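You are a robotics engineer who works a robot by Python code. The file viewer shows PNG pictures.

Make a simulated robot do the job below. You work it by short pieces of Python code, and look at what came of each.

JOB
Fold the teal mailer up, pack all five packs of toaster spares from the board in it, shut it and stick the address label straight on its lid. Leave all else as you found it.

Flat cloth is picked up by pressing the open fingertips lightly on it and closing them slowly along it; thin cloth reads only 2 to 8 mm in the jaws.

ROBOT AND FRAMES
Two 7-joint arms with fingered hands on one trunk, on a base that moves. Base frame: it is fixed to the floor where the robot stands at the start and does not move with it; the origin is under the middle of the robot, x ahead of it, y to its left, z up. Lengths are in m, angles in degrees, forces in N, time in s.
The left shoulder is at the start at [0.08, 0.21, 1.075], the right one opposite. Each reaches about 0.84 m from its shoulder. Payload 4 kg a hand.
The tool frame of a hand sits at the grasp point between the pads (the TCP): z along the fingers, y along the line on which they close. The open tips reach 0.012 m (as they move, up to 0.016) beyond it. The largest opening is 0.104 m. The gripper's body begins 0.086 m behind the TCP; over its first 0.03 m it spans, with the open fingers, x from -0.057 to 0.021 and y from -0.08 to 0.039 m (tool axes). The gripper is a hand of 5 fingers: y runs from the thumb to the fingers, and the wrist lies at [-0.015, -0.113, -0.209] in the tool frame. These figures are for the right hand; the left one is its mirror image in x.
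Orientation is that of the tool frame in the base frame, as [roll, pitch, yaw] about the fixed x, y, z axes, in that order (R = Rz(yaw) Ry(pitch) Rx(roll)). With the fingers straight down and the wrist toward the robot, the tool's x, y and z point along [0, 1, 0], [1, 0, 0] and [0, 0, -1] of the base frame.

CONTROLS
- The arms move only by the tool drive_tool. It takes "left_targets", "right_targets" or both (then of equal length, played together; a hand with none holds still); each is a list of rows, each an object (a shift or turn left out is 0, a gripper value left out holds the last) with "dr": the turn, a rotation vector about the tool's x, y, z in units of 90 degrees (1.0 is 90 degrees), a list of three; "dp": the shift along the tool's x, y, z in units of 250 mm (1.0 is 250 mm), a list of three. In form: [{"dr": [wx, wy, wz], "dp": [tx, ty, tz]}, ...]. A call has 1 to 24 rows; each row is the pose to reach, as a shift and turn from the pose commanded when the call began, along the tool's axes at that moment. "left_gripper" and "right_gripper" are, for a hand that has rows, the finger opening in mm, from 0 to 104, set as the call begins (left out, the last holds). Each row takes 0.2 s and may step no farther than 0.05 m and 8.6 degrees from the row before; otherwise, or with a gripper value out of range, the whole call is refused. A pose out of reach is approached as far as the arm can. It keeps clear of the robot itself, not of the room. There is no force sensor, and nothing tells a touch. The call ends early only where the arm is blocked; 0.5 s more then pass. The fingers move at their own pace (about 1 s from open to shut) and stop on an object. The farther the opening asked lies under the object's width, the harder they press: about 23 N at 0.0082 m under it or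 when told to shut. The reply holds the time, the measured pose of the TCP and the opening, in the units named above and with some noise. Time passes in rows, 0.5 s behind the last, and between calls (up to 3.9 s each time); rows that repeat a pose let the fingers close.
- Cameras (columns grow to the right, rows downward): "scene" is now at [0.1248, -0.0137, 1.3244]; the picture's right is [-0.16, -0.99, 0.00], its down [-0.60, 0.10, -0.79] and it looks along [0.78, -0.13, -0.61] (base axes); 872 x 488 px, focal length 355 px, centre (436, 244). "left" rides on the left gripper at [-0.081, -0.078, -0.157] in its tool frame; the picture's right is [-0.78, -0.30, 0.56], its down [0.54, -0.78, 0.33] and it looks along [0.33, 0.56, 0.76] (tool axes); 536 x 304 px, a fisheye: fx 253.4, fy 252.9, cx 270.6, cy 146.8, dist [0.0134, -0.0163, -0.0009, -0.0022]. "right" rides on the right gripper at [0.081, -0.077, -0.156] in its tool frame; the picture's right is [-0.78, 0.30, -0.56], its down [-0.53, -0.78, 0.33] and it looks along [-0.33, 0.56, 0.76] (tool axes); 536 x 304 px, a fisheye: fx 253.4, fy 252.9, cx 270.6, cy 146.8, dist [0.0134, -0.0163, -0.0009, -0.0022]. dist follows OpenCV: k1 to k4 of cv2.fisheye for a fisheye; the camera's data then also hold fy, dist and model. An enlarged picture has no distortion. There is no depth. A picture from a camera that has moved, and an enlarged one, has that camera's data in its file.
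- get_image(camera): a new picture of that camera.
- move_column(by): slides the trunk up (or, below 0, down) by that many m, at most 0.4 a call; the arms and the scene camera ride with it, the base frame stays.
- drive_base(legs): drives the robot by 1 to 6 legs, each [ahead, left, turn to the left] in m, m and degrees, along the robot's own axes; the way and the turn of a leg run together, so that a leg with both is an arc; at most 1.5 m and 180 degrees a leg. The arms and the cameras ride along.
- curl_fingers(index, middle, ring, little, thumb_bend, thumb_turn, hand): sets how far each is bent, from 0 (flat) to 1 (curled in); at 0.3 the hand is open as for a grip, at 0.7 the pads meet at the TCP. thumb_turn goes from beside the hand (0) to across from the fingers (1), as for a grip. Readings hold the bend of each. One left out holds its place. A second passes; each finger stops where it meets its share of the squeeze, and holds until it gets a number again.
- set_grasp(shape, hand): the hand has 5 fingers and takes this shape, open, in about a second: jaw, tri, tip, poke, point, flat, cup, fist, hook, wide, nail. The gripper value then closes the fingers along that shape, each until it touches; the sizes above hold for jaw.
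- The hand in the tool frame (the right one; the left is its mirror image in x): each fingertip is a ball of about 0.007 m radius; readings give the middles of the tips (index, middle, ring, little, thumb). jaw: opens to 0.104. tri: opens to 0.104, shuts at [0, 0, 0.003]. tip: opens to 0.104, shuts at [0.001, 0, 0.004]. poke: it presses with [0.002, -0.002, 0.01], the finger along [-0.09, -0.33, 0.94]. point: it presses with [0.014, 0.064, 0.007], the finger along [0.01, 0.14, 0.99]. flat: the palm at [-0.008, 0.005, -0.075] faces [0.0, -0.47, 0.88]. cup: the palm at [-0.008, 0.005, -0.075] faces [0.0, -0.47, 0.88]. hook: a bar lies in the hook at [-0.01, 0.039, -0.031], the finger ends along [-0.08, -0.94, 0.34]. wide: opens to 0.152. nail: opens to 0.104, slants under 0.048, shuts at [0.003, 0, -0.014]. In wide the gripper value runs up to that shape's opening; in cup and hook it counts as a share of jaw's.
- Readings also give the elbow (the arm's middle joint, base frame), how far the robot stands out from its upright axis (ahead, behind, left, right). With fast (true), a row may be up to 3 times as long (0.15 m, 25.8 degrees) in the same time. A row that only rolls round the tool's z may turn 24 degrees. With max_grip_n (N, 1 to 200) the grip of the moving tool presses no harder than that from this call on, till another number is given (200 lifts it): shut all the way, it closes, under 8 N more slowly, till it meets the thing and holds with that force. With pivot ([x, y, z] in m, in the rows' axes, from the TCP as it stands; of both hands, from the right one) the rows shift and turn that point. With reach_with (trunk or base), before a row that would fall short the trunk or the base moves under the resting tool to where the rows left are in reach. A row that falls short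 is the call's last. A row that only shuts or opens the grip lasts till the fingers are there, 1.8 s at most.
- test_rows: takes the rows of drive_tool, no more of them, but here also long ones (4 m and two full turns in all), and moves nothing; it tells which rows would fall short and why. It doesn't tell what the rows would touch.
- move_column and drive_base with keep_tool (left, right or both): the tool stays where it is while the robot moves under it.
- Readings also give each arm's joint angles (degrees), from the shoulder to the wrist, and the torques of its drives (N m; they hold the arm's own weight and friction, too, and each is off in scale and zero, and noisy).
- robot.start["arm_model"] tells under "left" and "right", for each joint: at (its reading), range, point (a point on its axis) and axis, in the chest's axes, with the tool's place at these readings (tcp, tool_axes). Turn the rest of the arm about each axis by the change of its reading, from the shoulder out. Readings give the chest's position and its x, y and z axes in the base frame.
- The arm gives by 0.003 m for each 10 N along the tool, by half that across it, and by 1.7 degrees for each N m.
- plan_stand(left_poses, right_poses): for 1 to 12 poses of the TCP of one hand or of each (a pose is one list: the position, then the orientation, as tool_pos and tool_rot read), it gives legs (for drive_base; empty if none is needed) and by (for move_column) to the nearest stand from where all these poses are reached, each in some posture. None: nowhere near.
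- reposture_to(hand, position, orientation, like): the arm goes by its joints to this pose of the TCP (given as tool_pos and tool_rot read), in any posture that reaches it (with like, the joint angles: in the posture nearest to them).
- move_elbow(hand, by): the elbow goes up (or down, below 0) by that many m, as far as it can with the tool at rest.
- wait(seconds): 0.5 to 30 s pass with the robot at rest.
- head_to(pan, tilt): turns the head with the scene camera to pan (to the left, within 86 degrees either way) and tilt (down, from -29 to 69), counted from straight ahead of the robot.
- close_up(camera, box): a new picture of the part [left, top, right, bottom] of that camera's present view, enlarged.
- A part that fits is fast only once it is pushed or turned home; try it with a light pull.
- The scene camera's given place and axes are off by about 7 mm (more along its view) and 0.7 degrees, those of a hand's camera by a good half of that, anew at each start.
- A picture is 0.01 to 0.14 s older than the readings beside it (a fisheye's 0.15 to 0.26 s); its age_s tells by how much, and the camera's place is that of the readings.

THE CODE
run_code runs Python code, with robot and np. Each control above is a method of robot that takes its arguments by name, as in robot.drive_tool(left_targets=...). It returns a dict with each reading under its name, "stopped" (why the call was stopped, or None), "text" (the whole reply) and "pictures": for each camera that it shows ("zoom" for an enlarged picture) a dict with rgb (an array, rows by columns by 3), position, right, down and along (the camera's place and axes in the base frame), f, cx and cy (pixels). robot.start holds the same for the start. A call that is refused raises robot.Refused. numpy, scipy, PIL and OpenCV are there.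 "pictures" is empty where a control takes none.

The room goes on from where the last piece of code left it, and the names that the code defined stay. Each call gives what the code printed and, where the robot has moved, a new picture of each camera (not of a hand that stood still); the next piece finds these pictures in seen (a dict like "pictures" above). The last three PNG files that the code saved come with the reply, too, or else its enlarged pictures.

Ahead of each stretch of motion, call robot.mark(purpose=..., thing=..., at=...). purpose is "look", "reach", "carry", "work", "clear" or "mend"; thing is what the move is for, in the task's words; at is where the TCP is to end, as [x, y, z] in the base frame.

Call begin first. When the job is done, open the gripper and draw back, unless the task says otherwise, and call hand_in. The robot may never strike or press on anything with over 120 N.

Request:
begin()

```text
The code runs in /workdir/runs/start0.
time_s: 0.0
left_tool_pos: [0.4298, 0.535, 0.8511]
left_tool_rot: [-179.9, 0.2, 89.9]
left_finger_gap: 0.1037
left_shape: jaw
left_bend: [0.3, 0.3, 0.3, 0.3, 0.3, 0.97]
left_fingertips: [[-0.0054, 0.0581, 0.0026], [0.0115, 0.0589, 0.0037], [0.0279, 0.0601, 0.0002], [0.0436, 0.0575, -0.0192], [-0.0001, -0.0584, 0.0019]]
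left_joint angles: [70.0, 47.3, -21.6, 85.8, 44.4, -98.9, -31.5]
left_joint torques: [1.04, 11.26, 1.96, 5.56, 0.32, 0.68, 0.2]
left_elbow: [0.1455, 0.4068, 0.8587]
right_tool_pos: [0.5089, -0.1851, 0.8734]
right_tool_rot: [-179.9, 0.0, 90.0]
right_finger_gap: 0.1035
right_shape: jaw
right_bend: [0.3, 0.3, 0.3, 0.3, 0.3, 0.97]
right_fingertips: [[0.0061, 0.058, 0.004], [-0.0114, 0.0596, 0.0044], [-0.0281, 0.0591, -0.0003], [-0.0427, 0.0569, -0.0201], [-0.0003, -0.06, 0.0022]]
right_joint angles: [-1.2, 36.6, -0.2, 109.9, -0.7, -109.4, 0.9]
right_joint torques: [-0.12, 10.54, -0.27, 3.35, -0.05, 0.71, 0.16]
right_elbow: [0.2418, -0.2053, 0.8224]
trunk travel left (down, up): [-0.45, 0.39]
robot x, y, heading: [-0.0012, -0.0021, 0.2]
stands out: [0.584, 0.27, 0.599, 0.275]
chest position: [0.0026, 0.0022, 1.0739]
chest axes: [[1.0, 0.0, -0.0023], [0.0, 1.0, -0.0011], [0.0023, 0.0011, 1.0]]
head pan, tilt: [-9.4, 37.7]
at 0 s; pictures: scene, right, left
```

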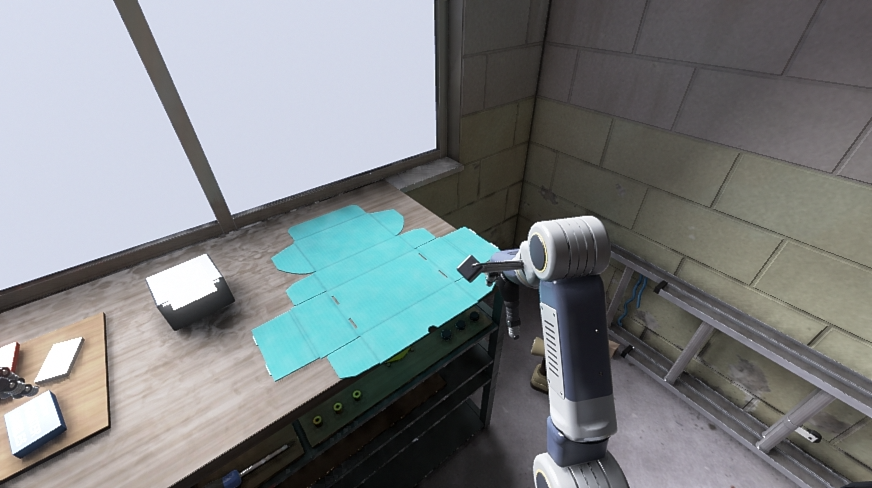

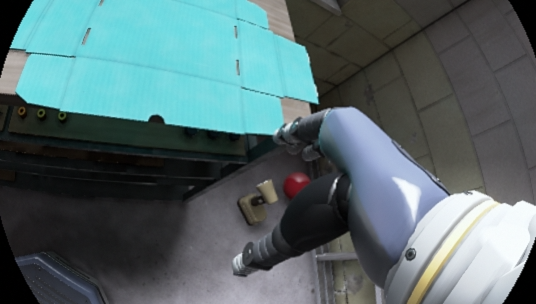

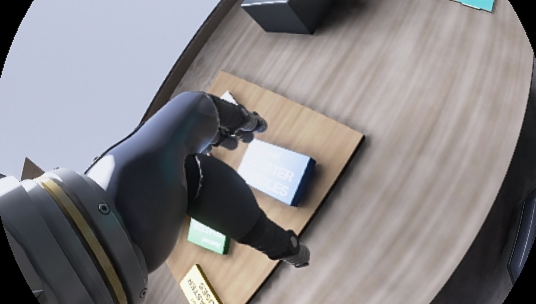

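```python
import json
def show(d,ind=0):
    for k,v in d.items():
        if isinstance(v,dict):
            print(' '*ind+str(k)+':'); show(v,ind+2)
        elif isinstance(v,np.ndarray) and v.size>30: print(' '*ind+str(k),v.shape)
        else: print(' '*ind+str(k),str(v)[:700])
show(robot.start)
print([m for m in dir(robot) if not m.startswith('_')])
r=robot.close_up(camera='scene',box=[230,180,520,400])
show(r)
r2=robot.close_up(camera='scene',box=[0,230,260,488])
```

```text
stopped None
text time_s: 0.0
left_tool_pos: [0.4298, 0.535, 0.8511]
left_tool_rot: [-179.9, 0.2, 89.9]
left_finger_gap: 0.1037
left_shape: jaw
left_bend: [0.3, 0.3, 0.3, 0.3, 0.3, 0.97]
left_fingertips: [[-0.0054, 0.0581, 0.0026], [0.0115, 0.0589, 0.0037], [0.0279, 0.0601, 0.0002], [0.0436, 0.0575, -0.0192], [-0.0001, -0.0584, 0.0019]]
left_joint angles: [70.0, 47.3, -21.6, 85.8, 44.4, -98.9, -31.5]
left_joint torques: [1.04, 11.26, 1.96, 5.56, 0.32, 0.68, 0.2]
left_elbow: [0.1455, 0.4068, 0.8587]
right_tool_pos: [0.5089, -0.1851, 0.8734]
right_tool_rot: [-179.9, 0.0, 90.0]
right_finger_gap: 0.1035
right_shape: jaw
right_bend: [0.3, 0.3, 0.3, 0.3, 0.3, 0.97]
right_fingertips: [[0.0061, 0.058, 0.004], [-0.011
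time_s 0.0
left_tool_pos [0.4298, 0.535, 0.8511]
left_tool_rot [-179.9, 0.2, 89.9]
left_finger_gap 0.1037
left_shape jaw
left_bend [0.3, 0.3, 0.3, 0.3, 0.3, 0.97]
left_fingertips [[-0.0054, 0.0581, 0.0026], [0.0115, 0.0589, 0.0037], [0.0279, 0.0601, 0.0002], [0.0436, 0.0575, -0.0192], [-0.0001, -0.0584, 0.0019]]
left_joint angles [70.0, 47.3, -21.6, 85.8, 44.4, -98.9, -31.5]
left_joint torques [1.04, 11.26, 1.96, 5.56, 0.32, 0.68, 0.2]
left_elbow [0.1455, 0.4068, 0.8587]
right_tool_pos [0.5089, -0.1851, 0.8734]
right_tool_rot [-179.9, 0.0, 90.0]
right_finger_gap 0.1035
right_shape jaw
right_bend [0.3, 0.3, 0.3, 0.3, 0.3, 0.97]
right_fingertips [[0.0061, 0.058, 0.004], [-0.0114, 0.0596, 0.0044], [-0.0281, 0.0591, -0.0003], [-0.0427, 0.0569, -0.0201], [-0.0003, -0.06, 0.0022]]
right_joint angles [-1.2, 36.6, -0.2, 109.9, -0.7, -109.4, 0.9]
right_joint torques [-0.12, 10.54, -0.27, 3.35, -0.05, 0.71, 0.16]
right_elbow [0.2418, -0.2053, 0.8224]
trunk travel left (down, up) [-0.45, 0.39]
robot x, y, heading [-0.0012, -0.0021, 0.2]
stands out [0.584, 0.27, 0.599, 0.275]
chest position [0.0026, 0.0022, 1.0739]
chest axes [[1.0, 0.0, -0.0023], [0.0, 1.0, -0.0011], [0.0023, 0.0011, 1.0]]
head pan, tilt [-9.4, 37.7]
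pictures:
  scene:
    position [ 0.1248 -0.0137  1.3244]
    right [-0.1625 -0.9867  0.0014]
    down [-0.6047  0.0985 -0.7904]
    along [ 0.7797 -0.1293 -0.6126]
    f 354.9
    cx 436.0
    cy 244.0
    age_s 0.04
    rgb (488, 872, 3)
  right:
    position [ 0.4307 -0.1063  1.0296]
    right [ 0.2961 -0.7764  0.5564]
    down [-0.7778 -0.5341 -0.3313]
    along [ 0.5543 -0.3347 -0.7621]
    f 253.4
    cx 270.6
    cy 146.8
    fy 252.9
    dist [ 0.0134 -0.0163 -0.0009 -0.0022]
    model fisheye
    age_s 0.172
    rgb (304, 536, 3)
  left:
    position [0.3501 0.454  1.007 ]
    right [-0.2972 -0.777  -0.555 ]
    down [-0.7769  0.5346 -0.3325]
    along [ 0.555   0.3324 -0.7626]
    f 253.4
    cx 270.6
    cy 146.8
    fy 252.9
    dist [ 0.0134 -0.0163 -0.0009 -0.0022]
    model fisheye
    age_s 0.219
    rgb (304, 536, 3)
arm_model:
  left:
    at [69.97, 47.31, -21.59, 85.81, 44.4, -98.94, -31.46]
    range [[-107.0, 107.0], [-66.0, 124.0], [-147.0, 147.0], [2.0, 147.0], [-164.0, 164.0], [-115.0, 115.0], [-172.0, 172.0]]
    point [[0.0774, 0.2088, 0.0705], [0.0776, 0.2088, 0.0005], [0.1004, 0.2711, -0.0604], [0.1423, 0.4069, -0.2162], [0.1935, 0.4432, -0.1409], [0.3112, 0.5483, -0.0115], [0.3536, 0.5483, -0.0673]]
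    axis [[-0.0023, -0.0011, 1.0], [0.9395, -0.3424, 0.0018], [-0.2532, -0.6913, 0.6767], [0.7888, -0.5525, -0.2693], [-0.5771, -0.5148, -0.634], [0.4155, -0.8534, 0.3148], [-0.6049, -0.0008, 0.7963]]
    slides [False, False, False, False, False, False, False]
    tcp [0.4255, 0.5335, -0.2203]
    tool_axes [[0.0001, 1.0, 0.001], [1.0, -0.0001, 0.0038], [0.0038, 0.001, -1.0]]
  right:
    at [-1.17, 36.6, -0.17, 109.85, -0.74, -109.39, 0.86]
    range [[-107.0, 107.0], [-66.0, 124.0], [-147.0, 147.0], [2.0, 147.0], [-164.0, 164.0], [-115.0, 115.0], [-172.0, 172.0]]
    point [[0.0774, -0.2112, 0.07], [0.0776, -0.2112, 0.0], [0.1314, -0.21, -0.0721], [0.2409, -0.2076, -0.2524], [0.2771, -0.2067, -0.1612], [0.3894, -0.2041, 0.0091], [0.4317, -0.204, -0.0467]]
    axis [[0.0023, 0.0011, -1.0], [0.0204, -0.9998, -0.001], [0.5979, 0.013, -0.8015], [0.0228, -0.9997, 0.0008], [0.5506, 0.0132, 0.8347], [0.012, -0.9999, 0.0079], [0.6046, 0.001, -0.7965]]
    slides [False, False, False, False, False, False, False]
    tcp [0.5036, -0.1888, -0.1998]
    tool_axes [[0.0, 1.0, 0.0012], [1.0, 0.0, 0.0035], [0.0035, 0.0012, -1.0]]
['Refused', 'start']
stopped None
text 2.22 times; it has an f, cx and cy of its own
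2.22 times; it has an f, cx and cy of its own 
pictures:
  zoom:
    position [ 0.1248 -0.0137  1.3244]
    right [-0.1625 -0.9867  0.0014]
    down [-0.6047  0.0985 -0.7904]
    along [ 0.7797 -0.1293 -0.6126]
    f 787.3
    cx 571.3
    cy 142.0
    age_s 0.04
    rgb (488, 872, 3)
at 0 s; pictures: 002_zoom.png, 003_zoom.png
```

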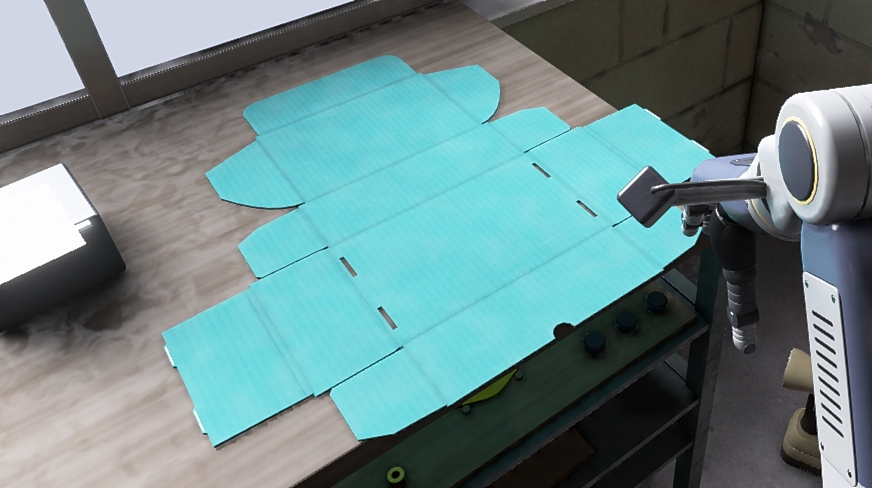

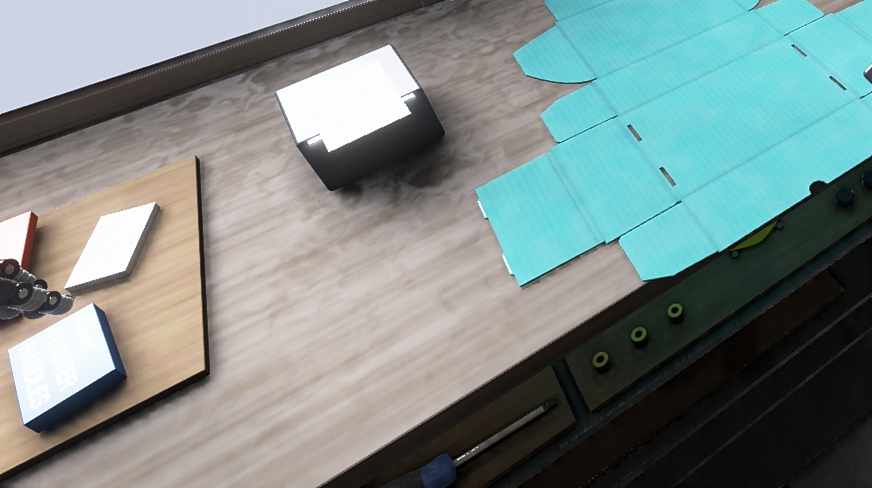

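```python
import cv2
from PIL import Image
from scipy.spatial.transform import Rotation as Rot
np.set_printoptions(precision=4,suppress=True,linewidth=160)
def ray(p,u,v):
    f=p['f']; fy=p.get('fy',f) or f
    if p.get('model')=='fisheye':
        K=np.array([[f,0,p['cx']],[0,fy,p['cy']],[0,0,1.]])
        x,y=cv2.fisheye.undistortPoints(np.array([[[u,v]]],float),K,np.array(p['dist'],float)).ravel()
    else:
        x=(u-p['cx'])/f; y=(v-p['cy'])/fy
    d=np.array(p['right'])*x+np.array(p['down'])*y+np.array(p['along'])
    return np.array(p['position'],float),d/np.linalg.norm(d)
def onz(p,u,v,z):
    o,d=ray(p,u,v); return o+d*(z-o[2])/d[2]
def proj(p,X):
    X=np.atleast_2d(np.array(X,float))-np.array(p['position'])
    c=np.stack([X@np.array(p['right']),X@np.array(p['down']),X@np.array(p['along'])],1)
    f=p['f']; fy=p.get('fy',f) or f
    if p.get('model')=='fisheye':
        r=np.hypot(c[:,0],c[:,1]); th=np.arctan2(r,c[:,2]); k=p['dist']
        td=th*(1+k[0]*th**2+k[1]*th**4+k[2]*th**6+k[3]*th**8)
        s=td/np.maximum(r,1e-9)
        return np.stack([p['cx']+f*c[:,0]*s,p['cy']+fy*c[:,1]*s],1)
    return np.stack([p['cx']+f*c[:,0]/c[:,2],p['cy']+fy*c[:,1]/c[:,2]],1)
def tri(obs):
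    A=np.zeros((3,3));b=np.zeros(3);R=[]
    for p,u,v in obs:
        o,d=ray(p,u,v);M=np.eye(3)-np.outer(d,d);A+=M;b+=M@o;R.append((o,M))
    X=np.linalg.solve(A,b)
    return X,[round(float(np.linalg.norm(M@(X-o))),4) for o,M in R]
def save(img,name): Image.fromarray(np.asarray(img).astype(np.uint8)).save(name)
S0=robot.start['pictures']
zs=r['pictures']['zoom']; zs2=r2['pictures']['zoom']
zr=robot.close_up(camera='right',box=[0,0,330,187])['pictures']['zoom']
zl=robot.close_up(camera='left',box=[130,0,536,304])['pictures']['zoom']
print({k:v for k,v in zr.items() if k!='rgb'},zr['rgb'].shape)
```

```text
{'position': array([ 0.4307, -0.1063,  1.0296]), 'right': array([ 0.2961, -0.7764,  0.5564]), 'down': array([-0.7778, -0.5341, -0.3313]), 'along': array([ 0.5543, -0.3347, -0.7621]), 'f': 220.6, 'cx': 472.9, 'cy': 472.9, 'age_s': 0.172} (536, 536, 3)
at 0 s; pictures: 004_zoom.png, 005_zoom.png
```

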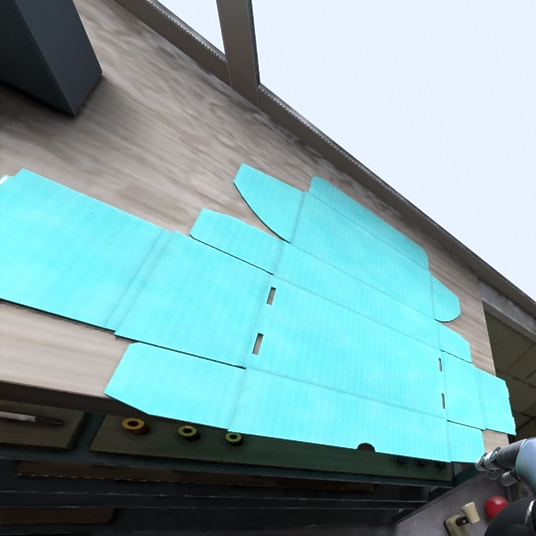

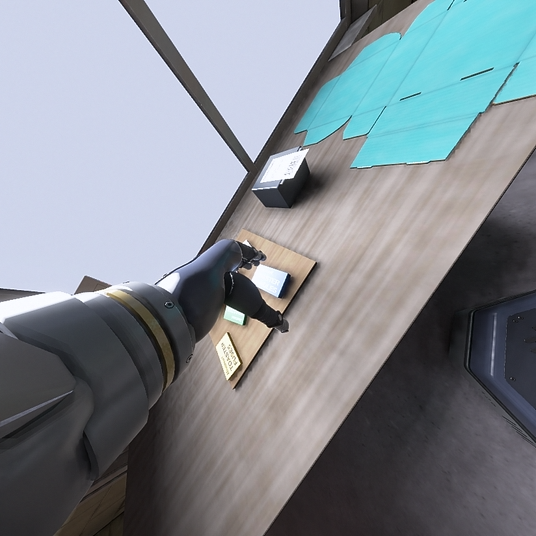

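```python
for a,b in [((387,318),(258,344)),((348,267),(272,296)),((587,208),(443,401)),((541,170),(440,365)),((330,392),(131,344)),((206,174),(242,164))]:
    print(tri([(zs,*a),(zr,*b)]))
print(tri([(zs,216,446),(zl,447,159)]),tri([(zs,163,334),(zl,351,167)]))
```

```text
(array([0.6083, 0.0734, 0.7608]), [0.0029, 0.0029])
(array([0.6815, 0.1132, 0.757 ]), [0.0029, 0.0029])
(array([ 0.6905, -0.1244,  0.789 ]), [0.0046, 0.0046])
(array([ 0.8029, -0.0903,  0.75  ]), [0.0049, 0.0049])
(array([0.5366, 0.1177, 0.7615]), [0.0031, 0.0031])
(array([0.8526, 0.2791, 0.7548]), [0.0032, 0.0032])
(array([0.5098, 0.2061, 0.7544]), [0.0005, 0.0005]) (array([0.6343, 0.2748, 0.7545]), [0.0022, 0.0022])
at 0 s; pictures: none, as the robot has not moved
```

```python
def topview(p,z,xr,yr,res=0.001,name=None,grid=0.05):
    xs=np.arange(xr[1],xr[0],-res); ys=np.arange(yr[1],yr[0],-res)
    X,Y=np.meshgrid(xs,ys,indexing='ij')
    uv=proj(p,np.stack([X.ravel(),Y.ravel(),np.full(X.size,z)],1)).astype(np.float32)
    im=cv2.remap(np.ascontiguousarray(p['rgb']),uv[:,0].reshape(X.shape),uv[:,1].reshape(X.shape),cv2.INTER_CUBIC)
    if grid:
        for x in np.arange(np.ceil(xr[0]/grid)*grid,xr[1],grid):
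            i=int(round((xr[1]-x)/res)); cv2.line(im,(0,i),(8,i),(255,0,0),1); cv2.putText(im,'%.2f'%x,(9,i+4),0,0.35,(255,0,0),1)
        for y in np.arange(np.ceil(yr[0]/grid)*grid,yr[1],grid):
            j=int(round((yr[1]-y)/res)); cv2.line(im,(j,0),(j,8),(255,0,0),1); cv2.putText(im,'%.2f'%y,(j-14,19),0,0.35,(255,0,0),1)
    if name: save(im,name)
    return im
topview(zs,0.755,(0.4,1.1),(-0.45,0.45),name='top0.png')
robot.mark(purpose='look',thing='board with toaster spares',at=[0.4298,0.535,0.8511])
r=robot.head_to(pan=38,tilt=45)
sL=r['pictures']['scene']
print(r['text'][:300])
```

```text
Traceback (most recent call last):
  File "code4", line 17, in <module>
    sL=r['pictures']['scene']
       ~~~~~~~~~~~~~^^^^^^^^^
KeyError: 'scene'
at 2 s; pictures: scene, top0.png
```

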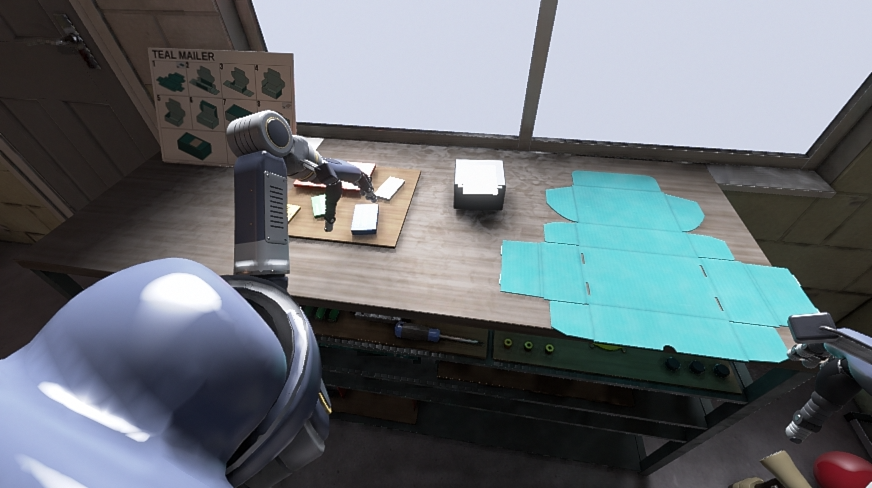

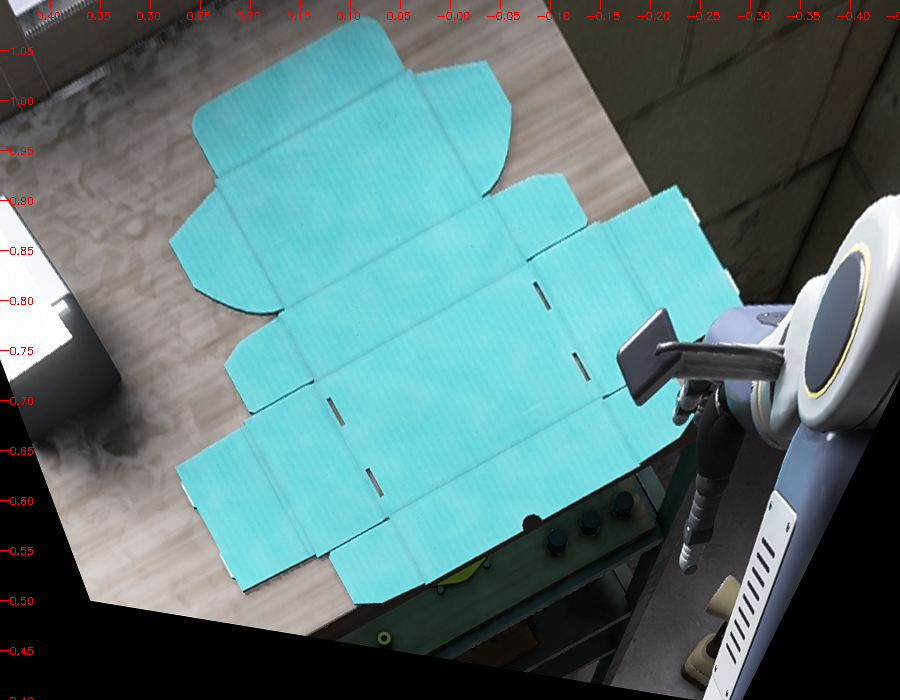

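```python
sL=seen['scene']
print({k:v for k,v in sL.items() if k!='rgb'})
a=robot.close_up(camera='scene',box=[135,40,315,170])['pictures']['zoom']
b=robot.close_up(camera='scene',box=[270,140,430,255])['pictures']['zoom']
c=robot.close_up(camera='scene',box=[420,145,560,225])['pictures']['zoom']
zSheet,zBoard,zPrinter=a,b,c
```

```text
{'position': array([0.1016, 0.0551, 1.3129]), 'right': array([ 0.6158, -0.7879, -0.0005]), 'down': array([-0.5581, -0.4358, -0.7061]), 'along': array([ 0.5561,  0.4351, -0.7081]), 'f': 354.9, 'cx': 436.0, 'cy': 244.0, 'age_s': 0.03}
at 2 s; pictures: 008_zoom.png, 009_zoom.png, 010_zoom.png
```

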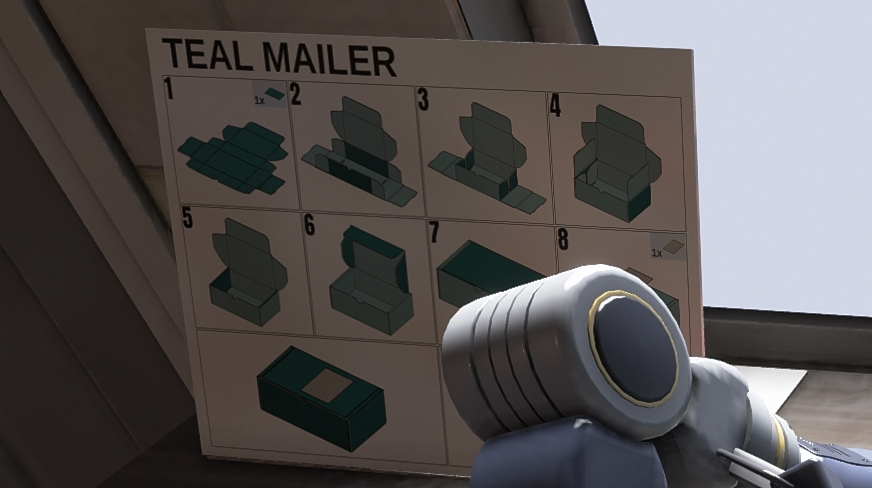

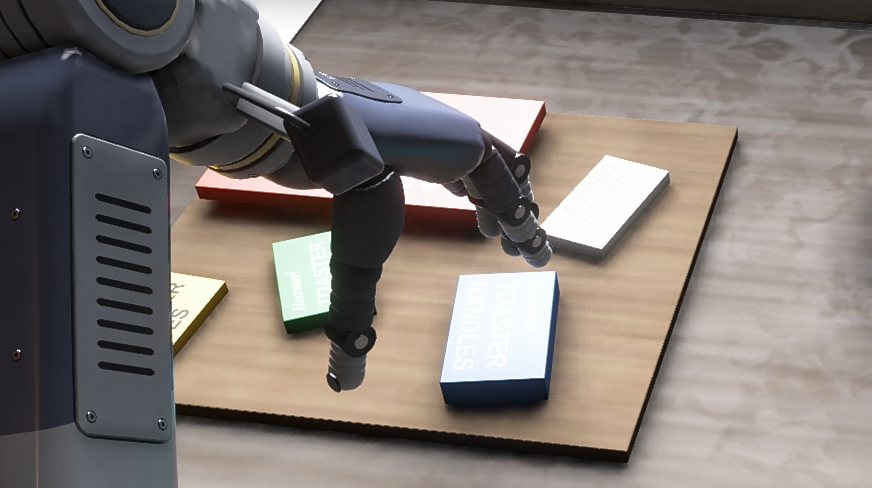

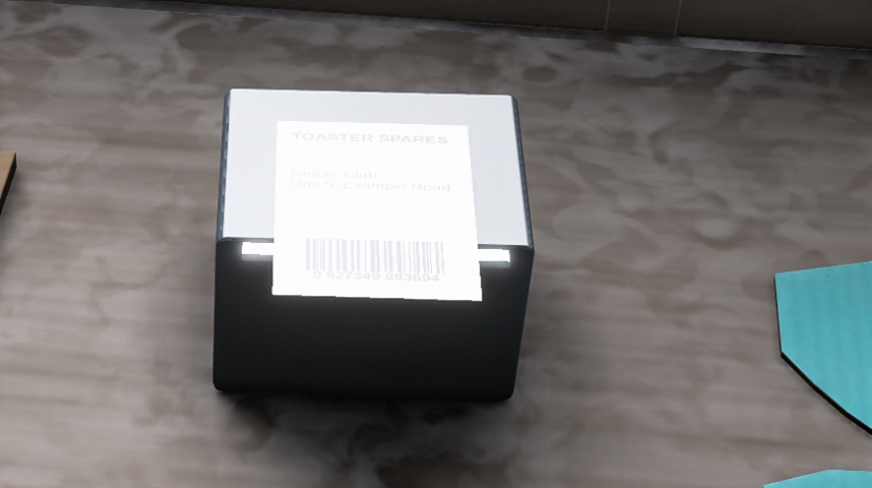

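```python
def boost(im,g=0.6,gain=1.5):
    return np.clip(255*gain*(im/255.)**g-40,0,255)
a=robot.close_up(camera='scene',box=[150,58,230,130])['pictures']['zoom']
b=robot.close_up(camera='scene',box=[215,58,295,130])['pictures']['zoom']
save(boost(a['rgb']),'s1.png'); save(boost(b['rgb']),'s2.png')
topview(sL,0.755,(0.1,1.15),(-0.4,1.0),res=0.00125,name='top1.png',grid=0.1)
```

```text
at 2 s; pictures: s1.png, s2.png, top1.png
```

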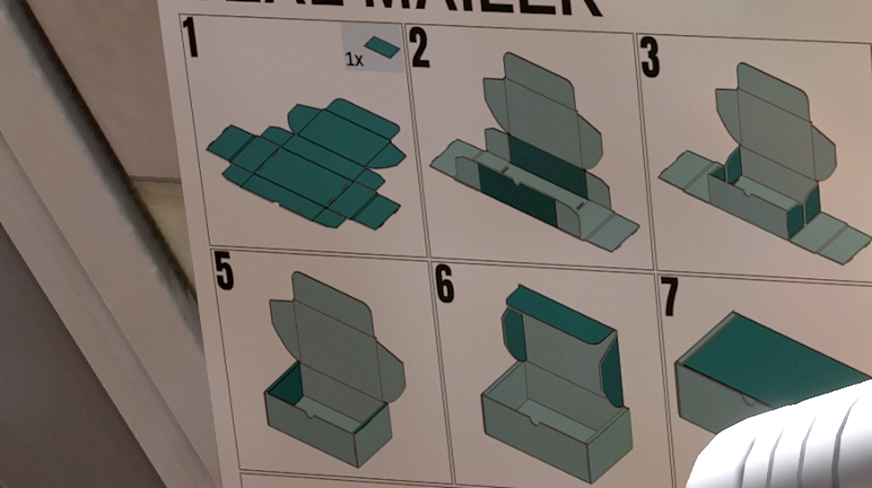

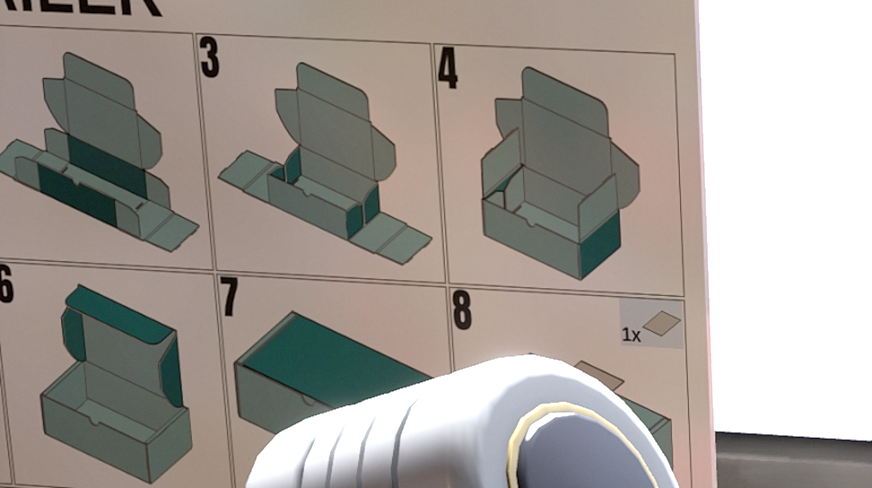

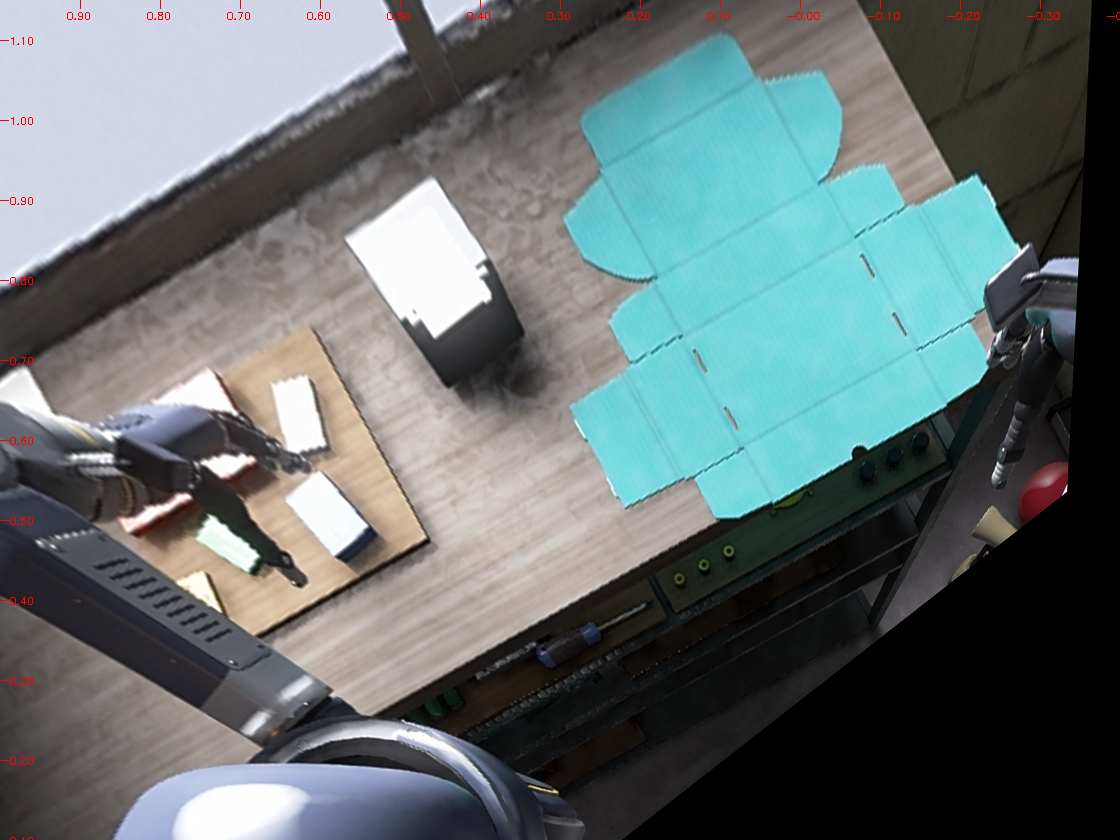

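```python
z1=robot.close_up(camera='scene',box=[485,225,630,345])['pictures']['zoom']
z2=robot.close_up(camera='scene',box=[535,160,725,255])['pictures']['zoom']
z3=robot.close_up(camera='scene',box=[670,250,830,375])['pictures']['zoom']
```

```text
at 2 s; pictures: 013_zoom.png, 014_zoom.png, 015_zoom.png
```

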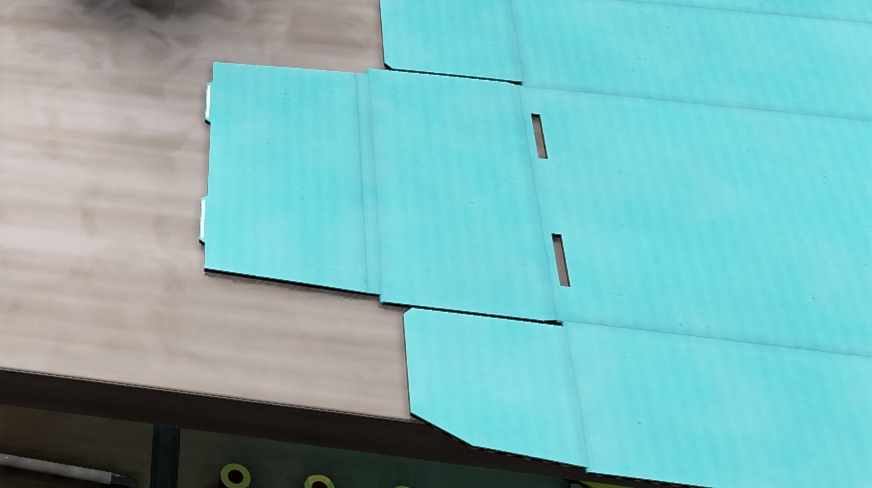

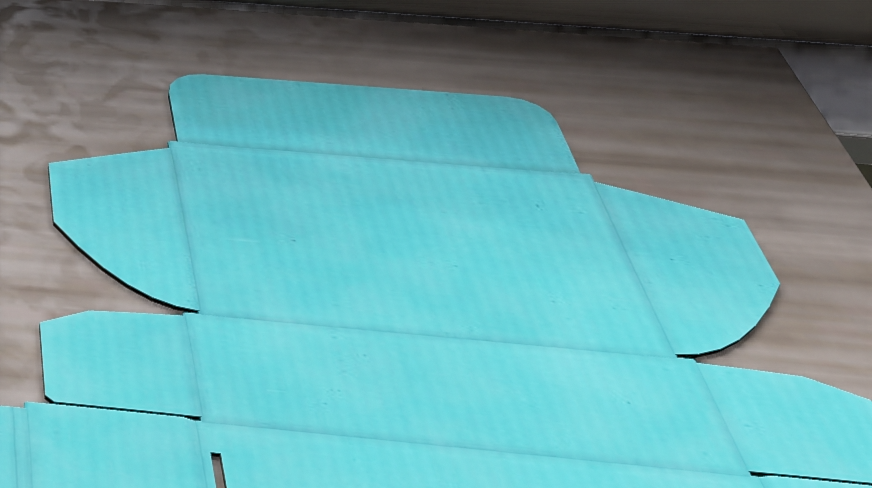

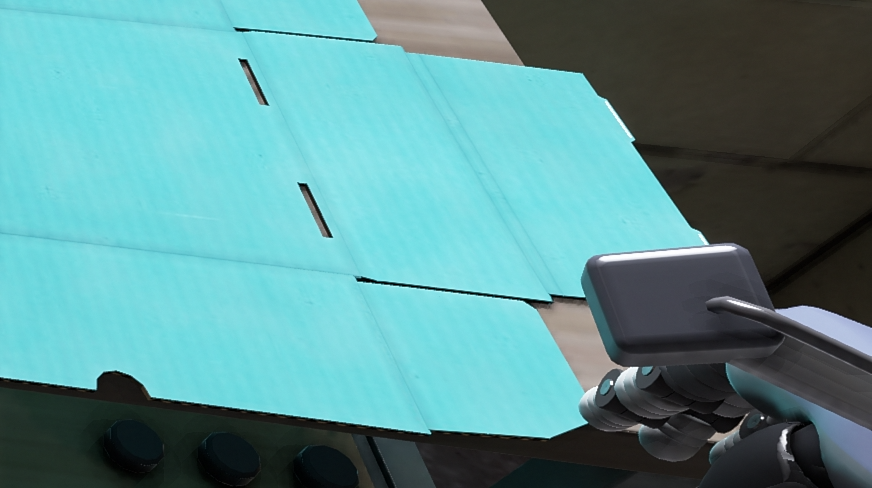

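```python
print(proj(S0['right'],[[0.51,0.206,0.755],[0.634,0.275,0.755],[0.85,0.28,0.755],[1.08,0.08,0.755]]))
print(proj(S0['left'],[[0.51,0.206,0.755],[0.634,0.275,0.755],[0.85,0.28,0.755],[1.08,0.08,0.755]]))
a=robot.close_up(camera='right',box=[0,0,100,110])['pictures']['zoom']
b=robot.close_up(camera='left',box=[400,0,536,60])['pictures']['zoom']
for q in (a,b): print({k:v for k,v in q.items() if k!='rgb'},q['rgb'].shape)
```

```text
[[ -9.1988  43.5188]
 [ 30.8292 -19.946 ]
 [112.6414 -65.0295]
 [229.7621 -52.2156]]
[[492.6991  12.2506]
 [402.0269  -9.916 ]
 [331.5264 -44.3387]
 [344.8133 -90.182 ]]
{'position': array([ 0.4307, -0.1063,  1.0297]), 'right': array([ 0.2967, -0.7758,  0.5569]), 'down': array([-0.7782, -0.5344, -0.33  ]), 'along': array([ 0.5536, -0.3355, -0.7623]), 'f': 271.9, 'cx': 583.0, 'cy': 583.0, 'age_s': 0.162} (536, 536, 3)
{'position': array([0.35  , 0.4542, 1.0071]), 'right': array([-0.2978, -0.7776, -0.5538]), 'down': array([-0.7772,  0.5343, -0.3323]), 'along': array([ 0.5542,  0.3316, -0.7635]), 'f': 306.0, 'cx': -120.4, 'cy': 656.1, 'age_s': 0.242} (536, 536, 3)
at 2 s; pictures: 016_zoom.png, 017_zoom.png
```

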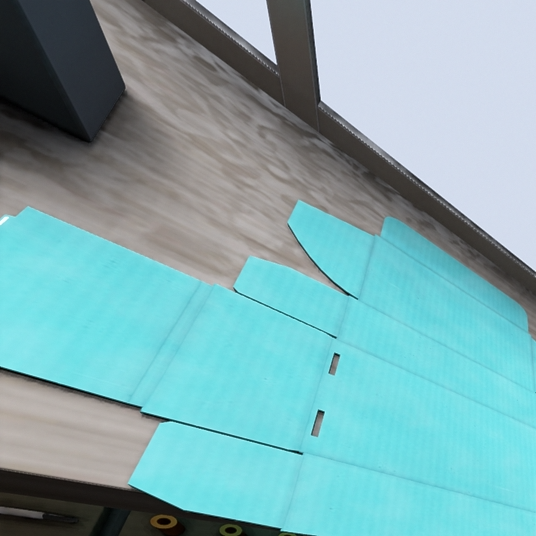

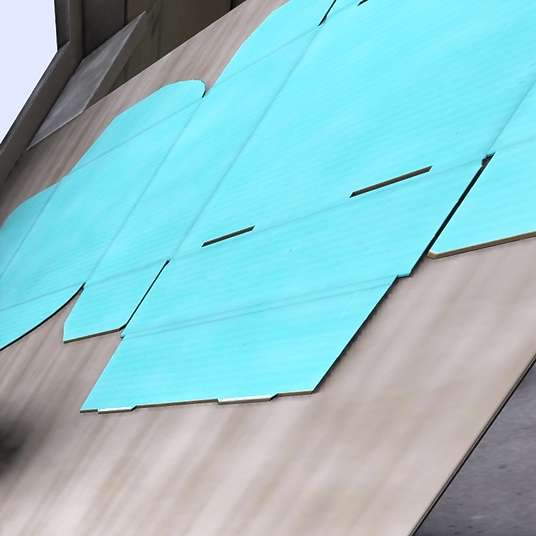

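```python
import os
print(os.cpu_count())
zrA,zlA=a,b
b=robot.close_up(camera='left',box=[440,0,490,20])['pictures']['zoom']
print({k:v for k,v in b.items() if k!='rgb'},b['rgb'].shape)
zlB=b
a=robot.close_up(camera='right',box=[0,10,40,50])['pictures']['zoom']
print({k:v for k,v in a.items() if k!='rgb'},a['rgb'].shape)
zrB=a
```

```text
2
{'position': array([0.35  , 0.4542, 1.0071]), 'right': array([-0.2978, -0.7776, -0.5538]), 'down': array([-0.7772,  0.5343, -0.3323]), 'along': array([ 0.5542,  0.3316, -0.7635]), 'f': 935.3, 'cx': -826.8, 'cy': 1034.4, 'age_s': 0.242} (536, 536, 3)
{'position': array([ 0.4307, -0.1063,  1.0297]), 'right': array([ 0.2967, -0.7758,  0.5569]), 'down': array([-0.7782, -0.5344, -0.33  ]), 'along': array([ 0.5536, -0.3355, -0.7623]), 'f': 345.8, 'cx': 741.4, 'cy': 741.4, 'age_s': 0.162} (536, 536, 3)
at 2 s; pictures: 018_zoom.png, 019_zoom.png
```

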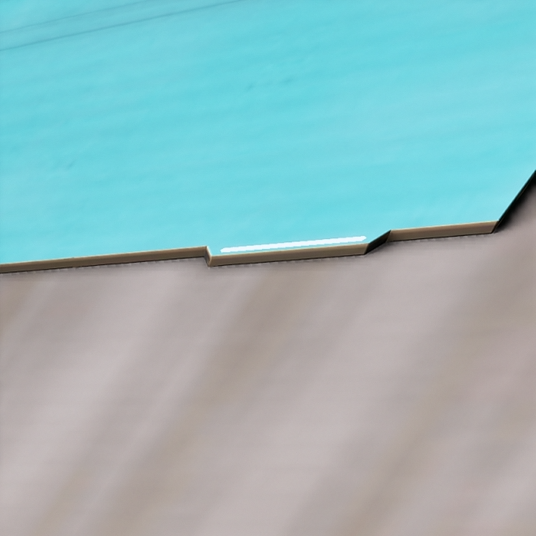

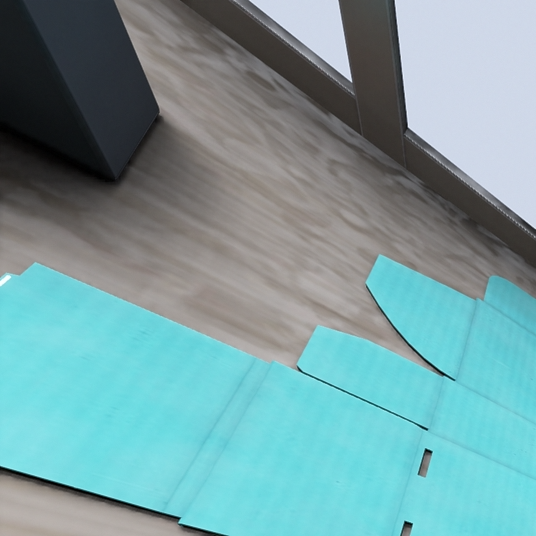

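```python
from scipy.optimize import least_squares
def corr(p,d):
    q=dict(p); Rc=np.stack([p['right'],p['down'],p['along']],1)
    R2=Rc@Rot.from_rotvec(d[3:6]).as_matrix()
    q['position']=np.array(p['position'])+Rc@d[:3]; q['right'],q['down'],q['along']=R2.T
    return q
cam={'z1':(z1,0),'z2':(z2,0),'z3':(z3,0),'zs':(zs,0),'zlA':(zlA,1),'zlB':(zlB,1),'zl':(zl,1),'zrA':(zrA,2),'zrB':(zrB,2),'zr':(zr,2)}
obs={
'LinF':[('z1',205,268),('zlA',314,390),('zs',213,443),('zlB',497,221)],
'LinB':[('z1',214,62),('zlA',80,410),('zrA',26,206),('zrB',36,263),('zs',163,333)],
'LoutF':[('z1',381,301),('zlA',410,273),('zrA',141,411),('zrB',179,522),('zs',315,394)],
'LoutB':[('z1',369,69),('zlA',121,336),('zrA',215,283),('zrB',273,361)],
'sLF':[('z1',560.5,260),('zlA',391,181),('zrA',318,423),('zs',387,318)],
'sLB':[('z1',539.5,136),('zlA',228,236),('zrA',335,364),('zs',348,267),('zrB',425.5,463)],
'sRF':[('z3',315,210),('zr',443,401),('zs',587,208)],
'sRB':[('z3',253,82),('zr',440,365),('zs',541,170)],
'FLear':[('z1',411,413),('zrA',128,484),('zs',358,438)],
'FLear2':[('z1',403,313),('zlA',430,255),('zrA',160,423),('zs',330,393)],
'BLear':[('zlA',63,341),('z2',40,323),('zrA',249,256),('zrB',317,325),('zs',237,245)],
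'Lwing':[('z2',49,163),('zrA',299,200),('zrB',380,254),('zs',205,173)],
'Lwing2':[('z2',53,221),('zrA',287,223),('zrB',365,283),('zs',220,197)],
'bFL':[('z1',562,323),('zlA',493,154),('zrA',303,453),('zs',402,347)],
'bBL':[('z1',521,84),('zlA',168,261),('zrA',336,337),('zs',327,247),('zrB',428,430)],
'Fw':[('z1',587,469),('zrA',281,528),('zs',447,405)],
}
names=list(obs)
X0=np.array([tri([(cam[c][0],u,v) for c,u,v in obs[n]])[0] for n in names])
def res(x):
    d=x[:18].reshape(3,6); X=x[18:].reshape(-1,3); r=[]
    for n,P in zip(names,X):
        for c,u,v in obs[n]:
            p,i=cam[c]; r+=list((proj(corr(p,d[i]),P)[0]-[u,v])/1.0)
    sg=np.array([[.004,.004,.006,.007,.007,.007],[.0025,.0025,.0035,.004,.004,.004],[.0025,.0025,.0035,.004,.004,.004]])
    r+=list((d/sg).ravel())
    zb=[X[names.index(n),2] for n in ['sLF','sLB','sRF','sRB','bFL','bBL']]
    r+=list((np.array(zb)-np.mean(zb))/0.0003)
    return np.array(r)
s=least_squares(res,np.r_[np.zeros(18),X0.ravel()],loss='soft_l1',x_scale=0.001)
DC=s.x[:18].reshape(3,6); print(DC, np.sqrt(np.mean(s.fun**2)))
for n,P in zip(names,s.x[18:].reshape(-1,3)): print(n,P)
```

```text
[[ 0.0037  0.0028 -0.0067 -0.0013 -0.0068  0.0144]
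 [ 0.0011  0.0024  0.0026 -0.001  -0.0035  0.0022]
 [ 0.0012 -0.0017 -0.0045  0.0035  0.0011  0.0063]] 0.651485910825479
LinF [0.5077 0.2148 0.7562]
LinB [0.6319 0.2821 0.7566]
LoutF [0.5404 0.1386 0.7559]
LoutB [0.678  0.2127 0.7562]
sLF [0.6134 0.0805 0.7565]
sLB [0.6854 0.1193 0.7564]
sRF [ 0.7264 -0.1268  0.7563]
sRB [ 0.7978 -0.0877  0.7563]
FLear [0.4925 0.1015 0.7561]
FLear2 [0.5407 0.1278 0.7555]
BLear [0.734  0.2326 0.7566]
Lwing [0.8614 0.2881 0.7565]
Lwing2 [0.8149 0.2636 0.7559]
bFL [0.5784 0.0665 0.7563]
bBL [0.7174 0.1419 0.7561]
Fw [0.5121 0.0302 0.7561]
at 2 s; pictures: none, as the robot has not moved
```

```python
XP=dict(zip(names,s.x[18:].reshape(-1,3)))
C0=np.mean([XP[n] for n in ['sLF','sLB','sRF','sRB']],0)
vy=(XP['sLF']+XP['sLB']-XP['sRF']-XP['sRB'])/2; print(C0,np.linalg.norm(vy),np.degrees(np.arctan2(-vy[0],vy[1])))
yaw0=np.arctan2(-vy[0],vy[1])
def Rz(a): return Rot.from_euler('z',a).as_matrix()
def topB(p,z,xr,yr,res=0.001,name=None,grid=0.05,C=None,yaw=None):
    C=C0 if C is None else C; yaw=yaw0 if yaw is None else yaw
    xs=np.arange(xr[1],xr[0],-res); ys=np.arange(yr[1],yr[0],-res)
    X,Y=np.meshgrid(xs,ys,indexing='ij')
    P=np.stack([X.ravel(),Y.ravel(),np.zeros(X.size)],1)@Rz(yaw).T+[C[0],C[1],z]
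    uv=proj(p,P).astype(np.float32)
    im=cv2.remap(np.ascontiguousarray(p['rgb']),uv[:,0].reshape(X.shape),uv[:,1].reshape(X.shape),cv2.INTER_CUBIC)
    if grid:
        for x in np.arange(np.ceil(xr[0]/grid)*grid,xr[1],grid):
            i=int(round((xr[1]-x)/res)); cv2.line(im,(0,i),(8,i),(255,0,0),1); cv2.putText(im,'%.2f'%x,(9,i+4),0,0.35,(255,0,0),1)
        for y in np.arange(np.ceil(yr[0]/grid)*grid,yr[1],grid):
            j=int(round((yr[1]-y)/res)); cv2.line(im,(j,0),(j,8),(255,0,0),1); cv2.putText(im,'%.2f'%y,(j-14,19),0,0.35,(255,0,0),1)
    if name: save(im,name)
    return im
zAll=robot.close_up(camera='scene',box=[480,150,840,380])['pictures']['zoom']
topB(corr(zAll,DC[0]),0.7563,(-0.2,0.5),(-0.35,0.35),res=0.0007,name='topB.png')
for n in names: print(n,Rz(yaw0).T@(XP[n]-C0))
```

```text
[ 0.7058 -0.0037  0.7564] 0.2358109803981365 28.545519642428655
LinF [-0.0696  0.2866 -0.0002]
LinB [0.0717 0.2863 0.0002]
LoutF [-0.0773  0.204  -0.0005]
LoutB [ 0.079   0.2033 -0.0002]
sLF [-0.0409  0.1181  0.0001]
sLB [0.0409 0.1177 0.    ]
sRF [-0.0407 -0.118  -0.0001]
sRB [ 0.0407 -0.1178 -0.0001]
FLear [-0.1371  0.1943 -0.0003]
FLear2 [-0.0822  0.1944 -0.0009]
BLear [0.1377 0.194  0.0002]
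Lwing [0.2761 0.1819 0.0002]
Lwing2 [ 0.2236  0.1826 -0.0004]
bFL [-0.0784  0.1225 -0.0001]
bBL [ 0.0798  0.1223 -0.0003]
Fw [-0.154   0.1223 -0.0003]
at 2 s; pictures: topB.png
```

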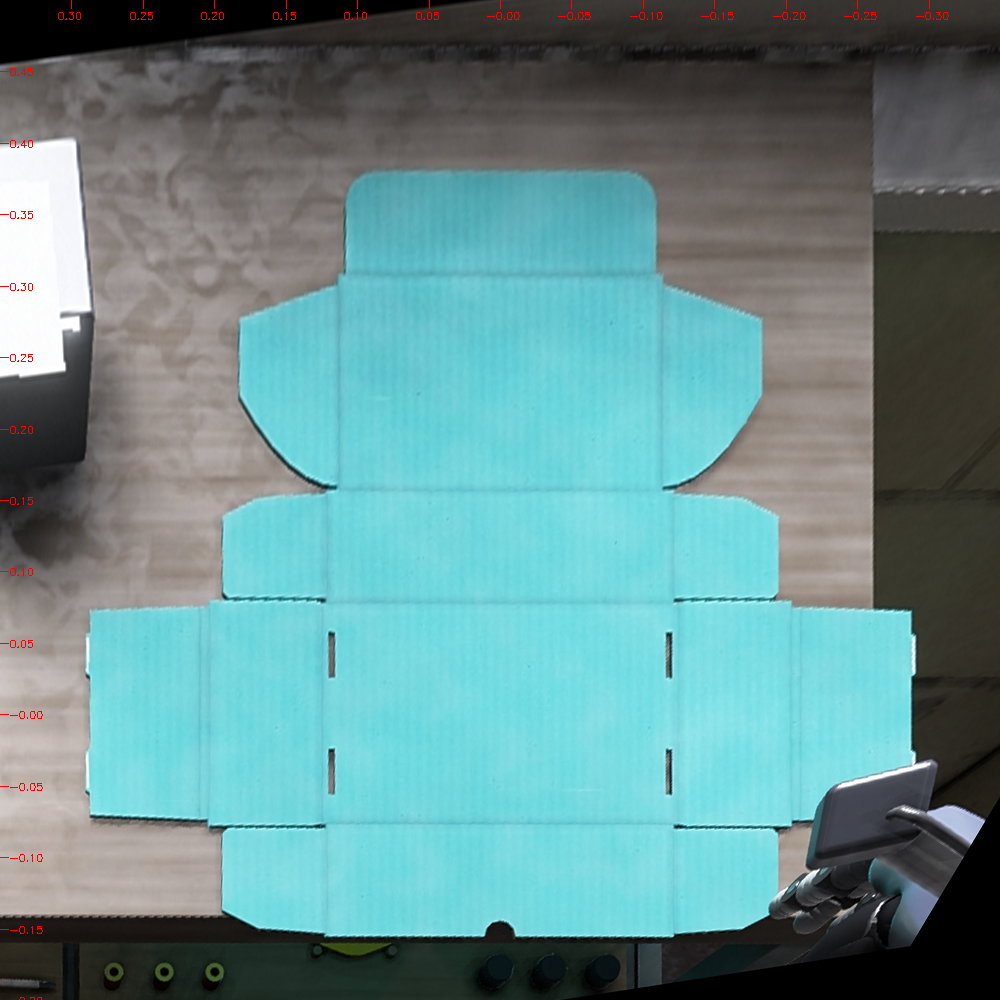

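```python
lib = r'''
import numpy as np, cv2
from scipy.spatial.transform import Rotation as Rot, Slerp
from scipy.optimize import least_squares
AM=robot.start['arm_model']
def fk(h,q,allp=False):
    m=AM[h]; R=np.eye(3); t=np.zeros(3); pts=[]
    for i in range(7):
        p=np.array(m['point'][i]); a=np.array(m['axis'][i]); a=a/np.linalg.norm(a)
        pts.append(R@p+t)
        Ri=Rot.from_rotvec(a*np.radians(q[i]-m['at'][i])).as_matrix()
        t=t+R@(p-Ri@p); R=R@Ri
    P=R@np.array(m['tcp'])+t; Rt=R@np.array(m['tool_axes']).T
    return (P,Rt,np.array(pts)) if allp else (P,Rt)
def ik(h,P,R,q0,w=0.002):
    rg=np.array(AM[h]['range']); q0=np.clip(q0,rg[:,0]+1.1,rg[:,1]-1.1); mid=rg.mean(1); half=(rg[:,1]-rg[:,0])/2
    def f(q):
        p,r=fk(h,q)
        return np.r_[(p-P)*10,Rot.from_matrix(r@R.T).as_rotvec()*2,w*np.radians(q-q0),0.004*((q-mid)/half)**5]
    s=least_squares(f,q0,bounds=(rg[:,0]+1,rg[:,1]-1),x_scale=30,max_nfev=40)
    p,r=fk(h,s.x)
    return s.x,np.linalg.norm(p-P),np.degrees(np.linalg.norm(Rot.from_matrix(r@R.T).as_rotvec()))
def rpy(a): return Rot.from_euler('xyz',a,degrees=True).as_matrix()
def torpy(R): return Rot.from_matrix(R).as_euler('xyz',degrees=True)
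def Rx(d): return Rot.from_euler('x',d,degrees=True).as_matrix()
def Ry(d): return Rot.from_euler('y',d,degrees=True).as_matrix()
def Rzd(d): return Rot.from_euler('z',d,degrees=True).as_matrix()
RD=np.array([[0,1,0],[1,0,0],[0,0,-1.]])
def ori(yaw=0,pitch=0,roll=0):
    # fingers down; pitch>0 tips z toward tool +y (forward); roll>0 tips z toward left; yaw about vertical
    return Rzd(yaw)@Rx(roll)@Ry(-pitch)@RD
ST={'last':robot.start,'cmd':{}}
def meas(h,r=None):
    r=r or ST['last']; return np.array(r[h+'_tool_pos'],float),rpy(r[h+'_tool_rot'])
def upd(r,reset=False):
    if 'left_tool_pos' in r: ST['last']=r
    if reset:
        for h in ('left','right'): ST['cmd'][h]=meas(h)
    return r
def ang(Ra,Rb): return np.degrees(np.linalg.norm(Rot.from_matrix(Ra.T@Rb).as_rotvec()))
def lerp(a,b,s):
    return a[0]+(b[0]-a[0])*s, a[1]@Rot.from_rotvec(Rot.from_matrix(a[1].T@b[1]).as_rotvec()*s).as_matrix()
def nseg(a,b,step,astep=8.0): return max(1,int(np.ceil(max(np.linalg.norm(b[0]-a[0])/step,ang(a[1],b[1])/astep)-1e-6)))
def dens(start,wps,step=0.04,astep=8.0):
    out=[];a=start
    for w in wps:
        st=w[2] if len(w)>2 else step; b=(np.array(w[0],float),w[1]); n=nseg(a,b,st,astep)
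        out+=[lerp(a,b,(i+1)/n) for i in range(n)]; a=b
    return out
def stretch(start,path,n):
    if len(path)==n: return path
    full=[start]+list(path); m=len(path); out=[]
    for i in range(1,n+1):
        s=i*m/n; k=min(int(s),m-1); out.append(lerp(full[k],full[k+1],s-k))
    return out
def rows(c,path):
    return [{'dp':[float(x) for x in c[1].T@(p-c[0])/0.25],'dr':[float(x) for x in Rot.from_matrix(c[1].T@R).as_rotvec()/(np.pi/2)]} for p,R in path]
def play(left=None,right=None,lg=None,rg=None,verbose=True,**kw):
    P={h:p for h,p in (('left',left),('right',right)) if p}
    n=max(len(p) for p in P.values())
    P={h:stretch(ST['cmd'][h],p,n) for h,p in P.items()}
    k=int(np.ceil(n/24)); cuts=[int(round(i*n/k)) for i in range(k+1)]
    for a,b in zip(cuts[:-1],cuts[1:]):
        args=dict(kw)
        for h in P: args[h+'_targets']=rows(ST['cmd'][h],P[h][a:b])
        if a==0:
            if lg is not None: args['left_gripper']=lg
            if rg is not None: args['right_gripper']=rg
        r=upd(robot.drive_tool(**args))
        if r['stopped']:
            print('STOPPED',r['stopped']); 
            for h in P: ST['cmd'][h]=meas(h)
            return r
        for h in P: ST['cmd'][h]=P[h][b-1]
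    if verbose:
        for h in P:
            m=meas(h); c=ST['cmd'][h]
            print(h,'err mm (bench axes)',np.round(Rz0.T@(m[0]-c[0])*1000,1),'deg',round(ang(m[1],c[1]),1),'gap',r[h+'_finger_gap'],'q',r[h+'_joint angles'])
    return r
def test(left=None,right=None):
    for h,p in (('left',left),('right',right)):
        if p:
            k=int(np.ceil(len(p)/24)); pp=p[::-1][::k][::-1]
            print(h,robot.test_rows(**{h+'_targets':rows(ST['cmd'][h],pp)})['text'][:600])
'''
open('lib.py','w').write(lib); exec(lib)
ZT=0.7533
Rz0=Rz(yaw0); O0=np.array([C0[0],C0[1],ZT])
def W(p): return O0+Rz0@np.array(p,float)
def Bn(p): return Rz0.T@(np.array(p,float)-O0)
upd(r,reset=True)
for h in ('left','right'):
    P,R,pts=fk(h,ST['last'][h+'_joint angles'],True); print(P+ST['last']['chest position'],meas(h)[0],torpy(R)); print(pts)
print(Bn([0,0,0]),Bn(meas('left')[0]),Bn(meas('right')[0]))
zb=robot.close_up(camera='right',box=[0,200,160,304])['pictures']['zoom']; zbR=zb
zbL=robot.close_up(camera='left',box=[440,130,536,304])['pictures']['zoom']
```

```text
[0.4277 0.5357 0.8534] [0.4295 0.535  0.851 ] [179.8493   0.0187  90.0492]
[[ 0.0774  0.2088  0.0705]
 [ 0.0776  0.2088  0.0005]
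 [ 0.1004  0.2711 -0.0604]
 [ 0.1422  0.4069 -0.2162]
 [ 0.1934  0.4432 -0.141 ]
 [ 0.3111  0.5484 -0.0116]
 [ 0.3534  0.5484 -0.0675]]
[ 0.5058 -0.1865  0.8736] [ 0.5088 -0.1853  0.8735] [179.9582   0.0209  90.0509]
[[ 0.0774 -0.2112  0.07  ]
 [ 0.0776 -0.2112  0.    ]
 [ 0.1314 -0.21   -0.0721]
 [ 0.2409 -0.2075 -0.2524]
 [ 0.2772 -0.2066 -0.1612]
 [ 0.3896 -0.2038  0.009 ]
 [ 0.4318 -0.2037 -0.0469]]
[-0.6182  0.3405 -0.7533] [0.0147 0.6052 0.0977] [-0.2598 -0.0654  0.1202]
at 2 s; pictures: 021_zoom.png, 022_zoom.png
```

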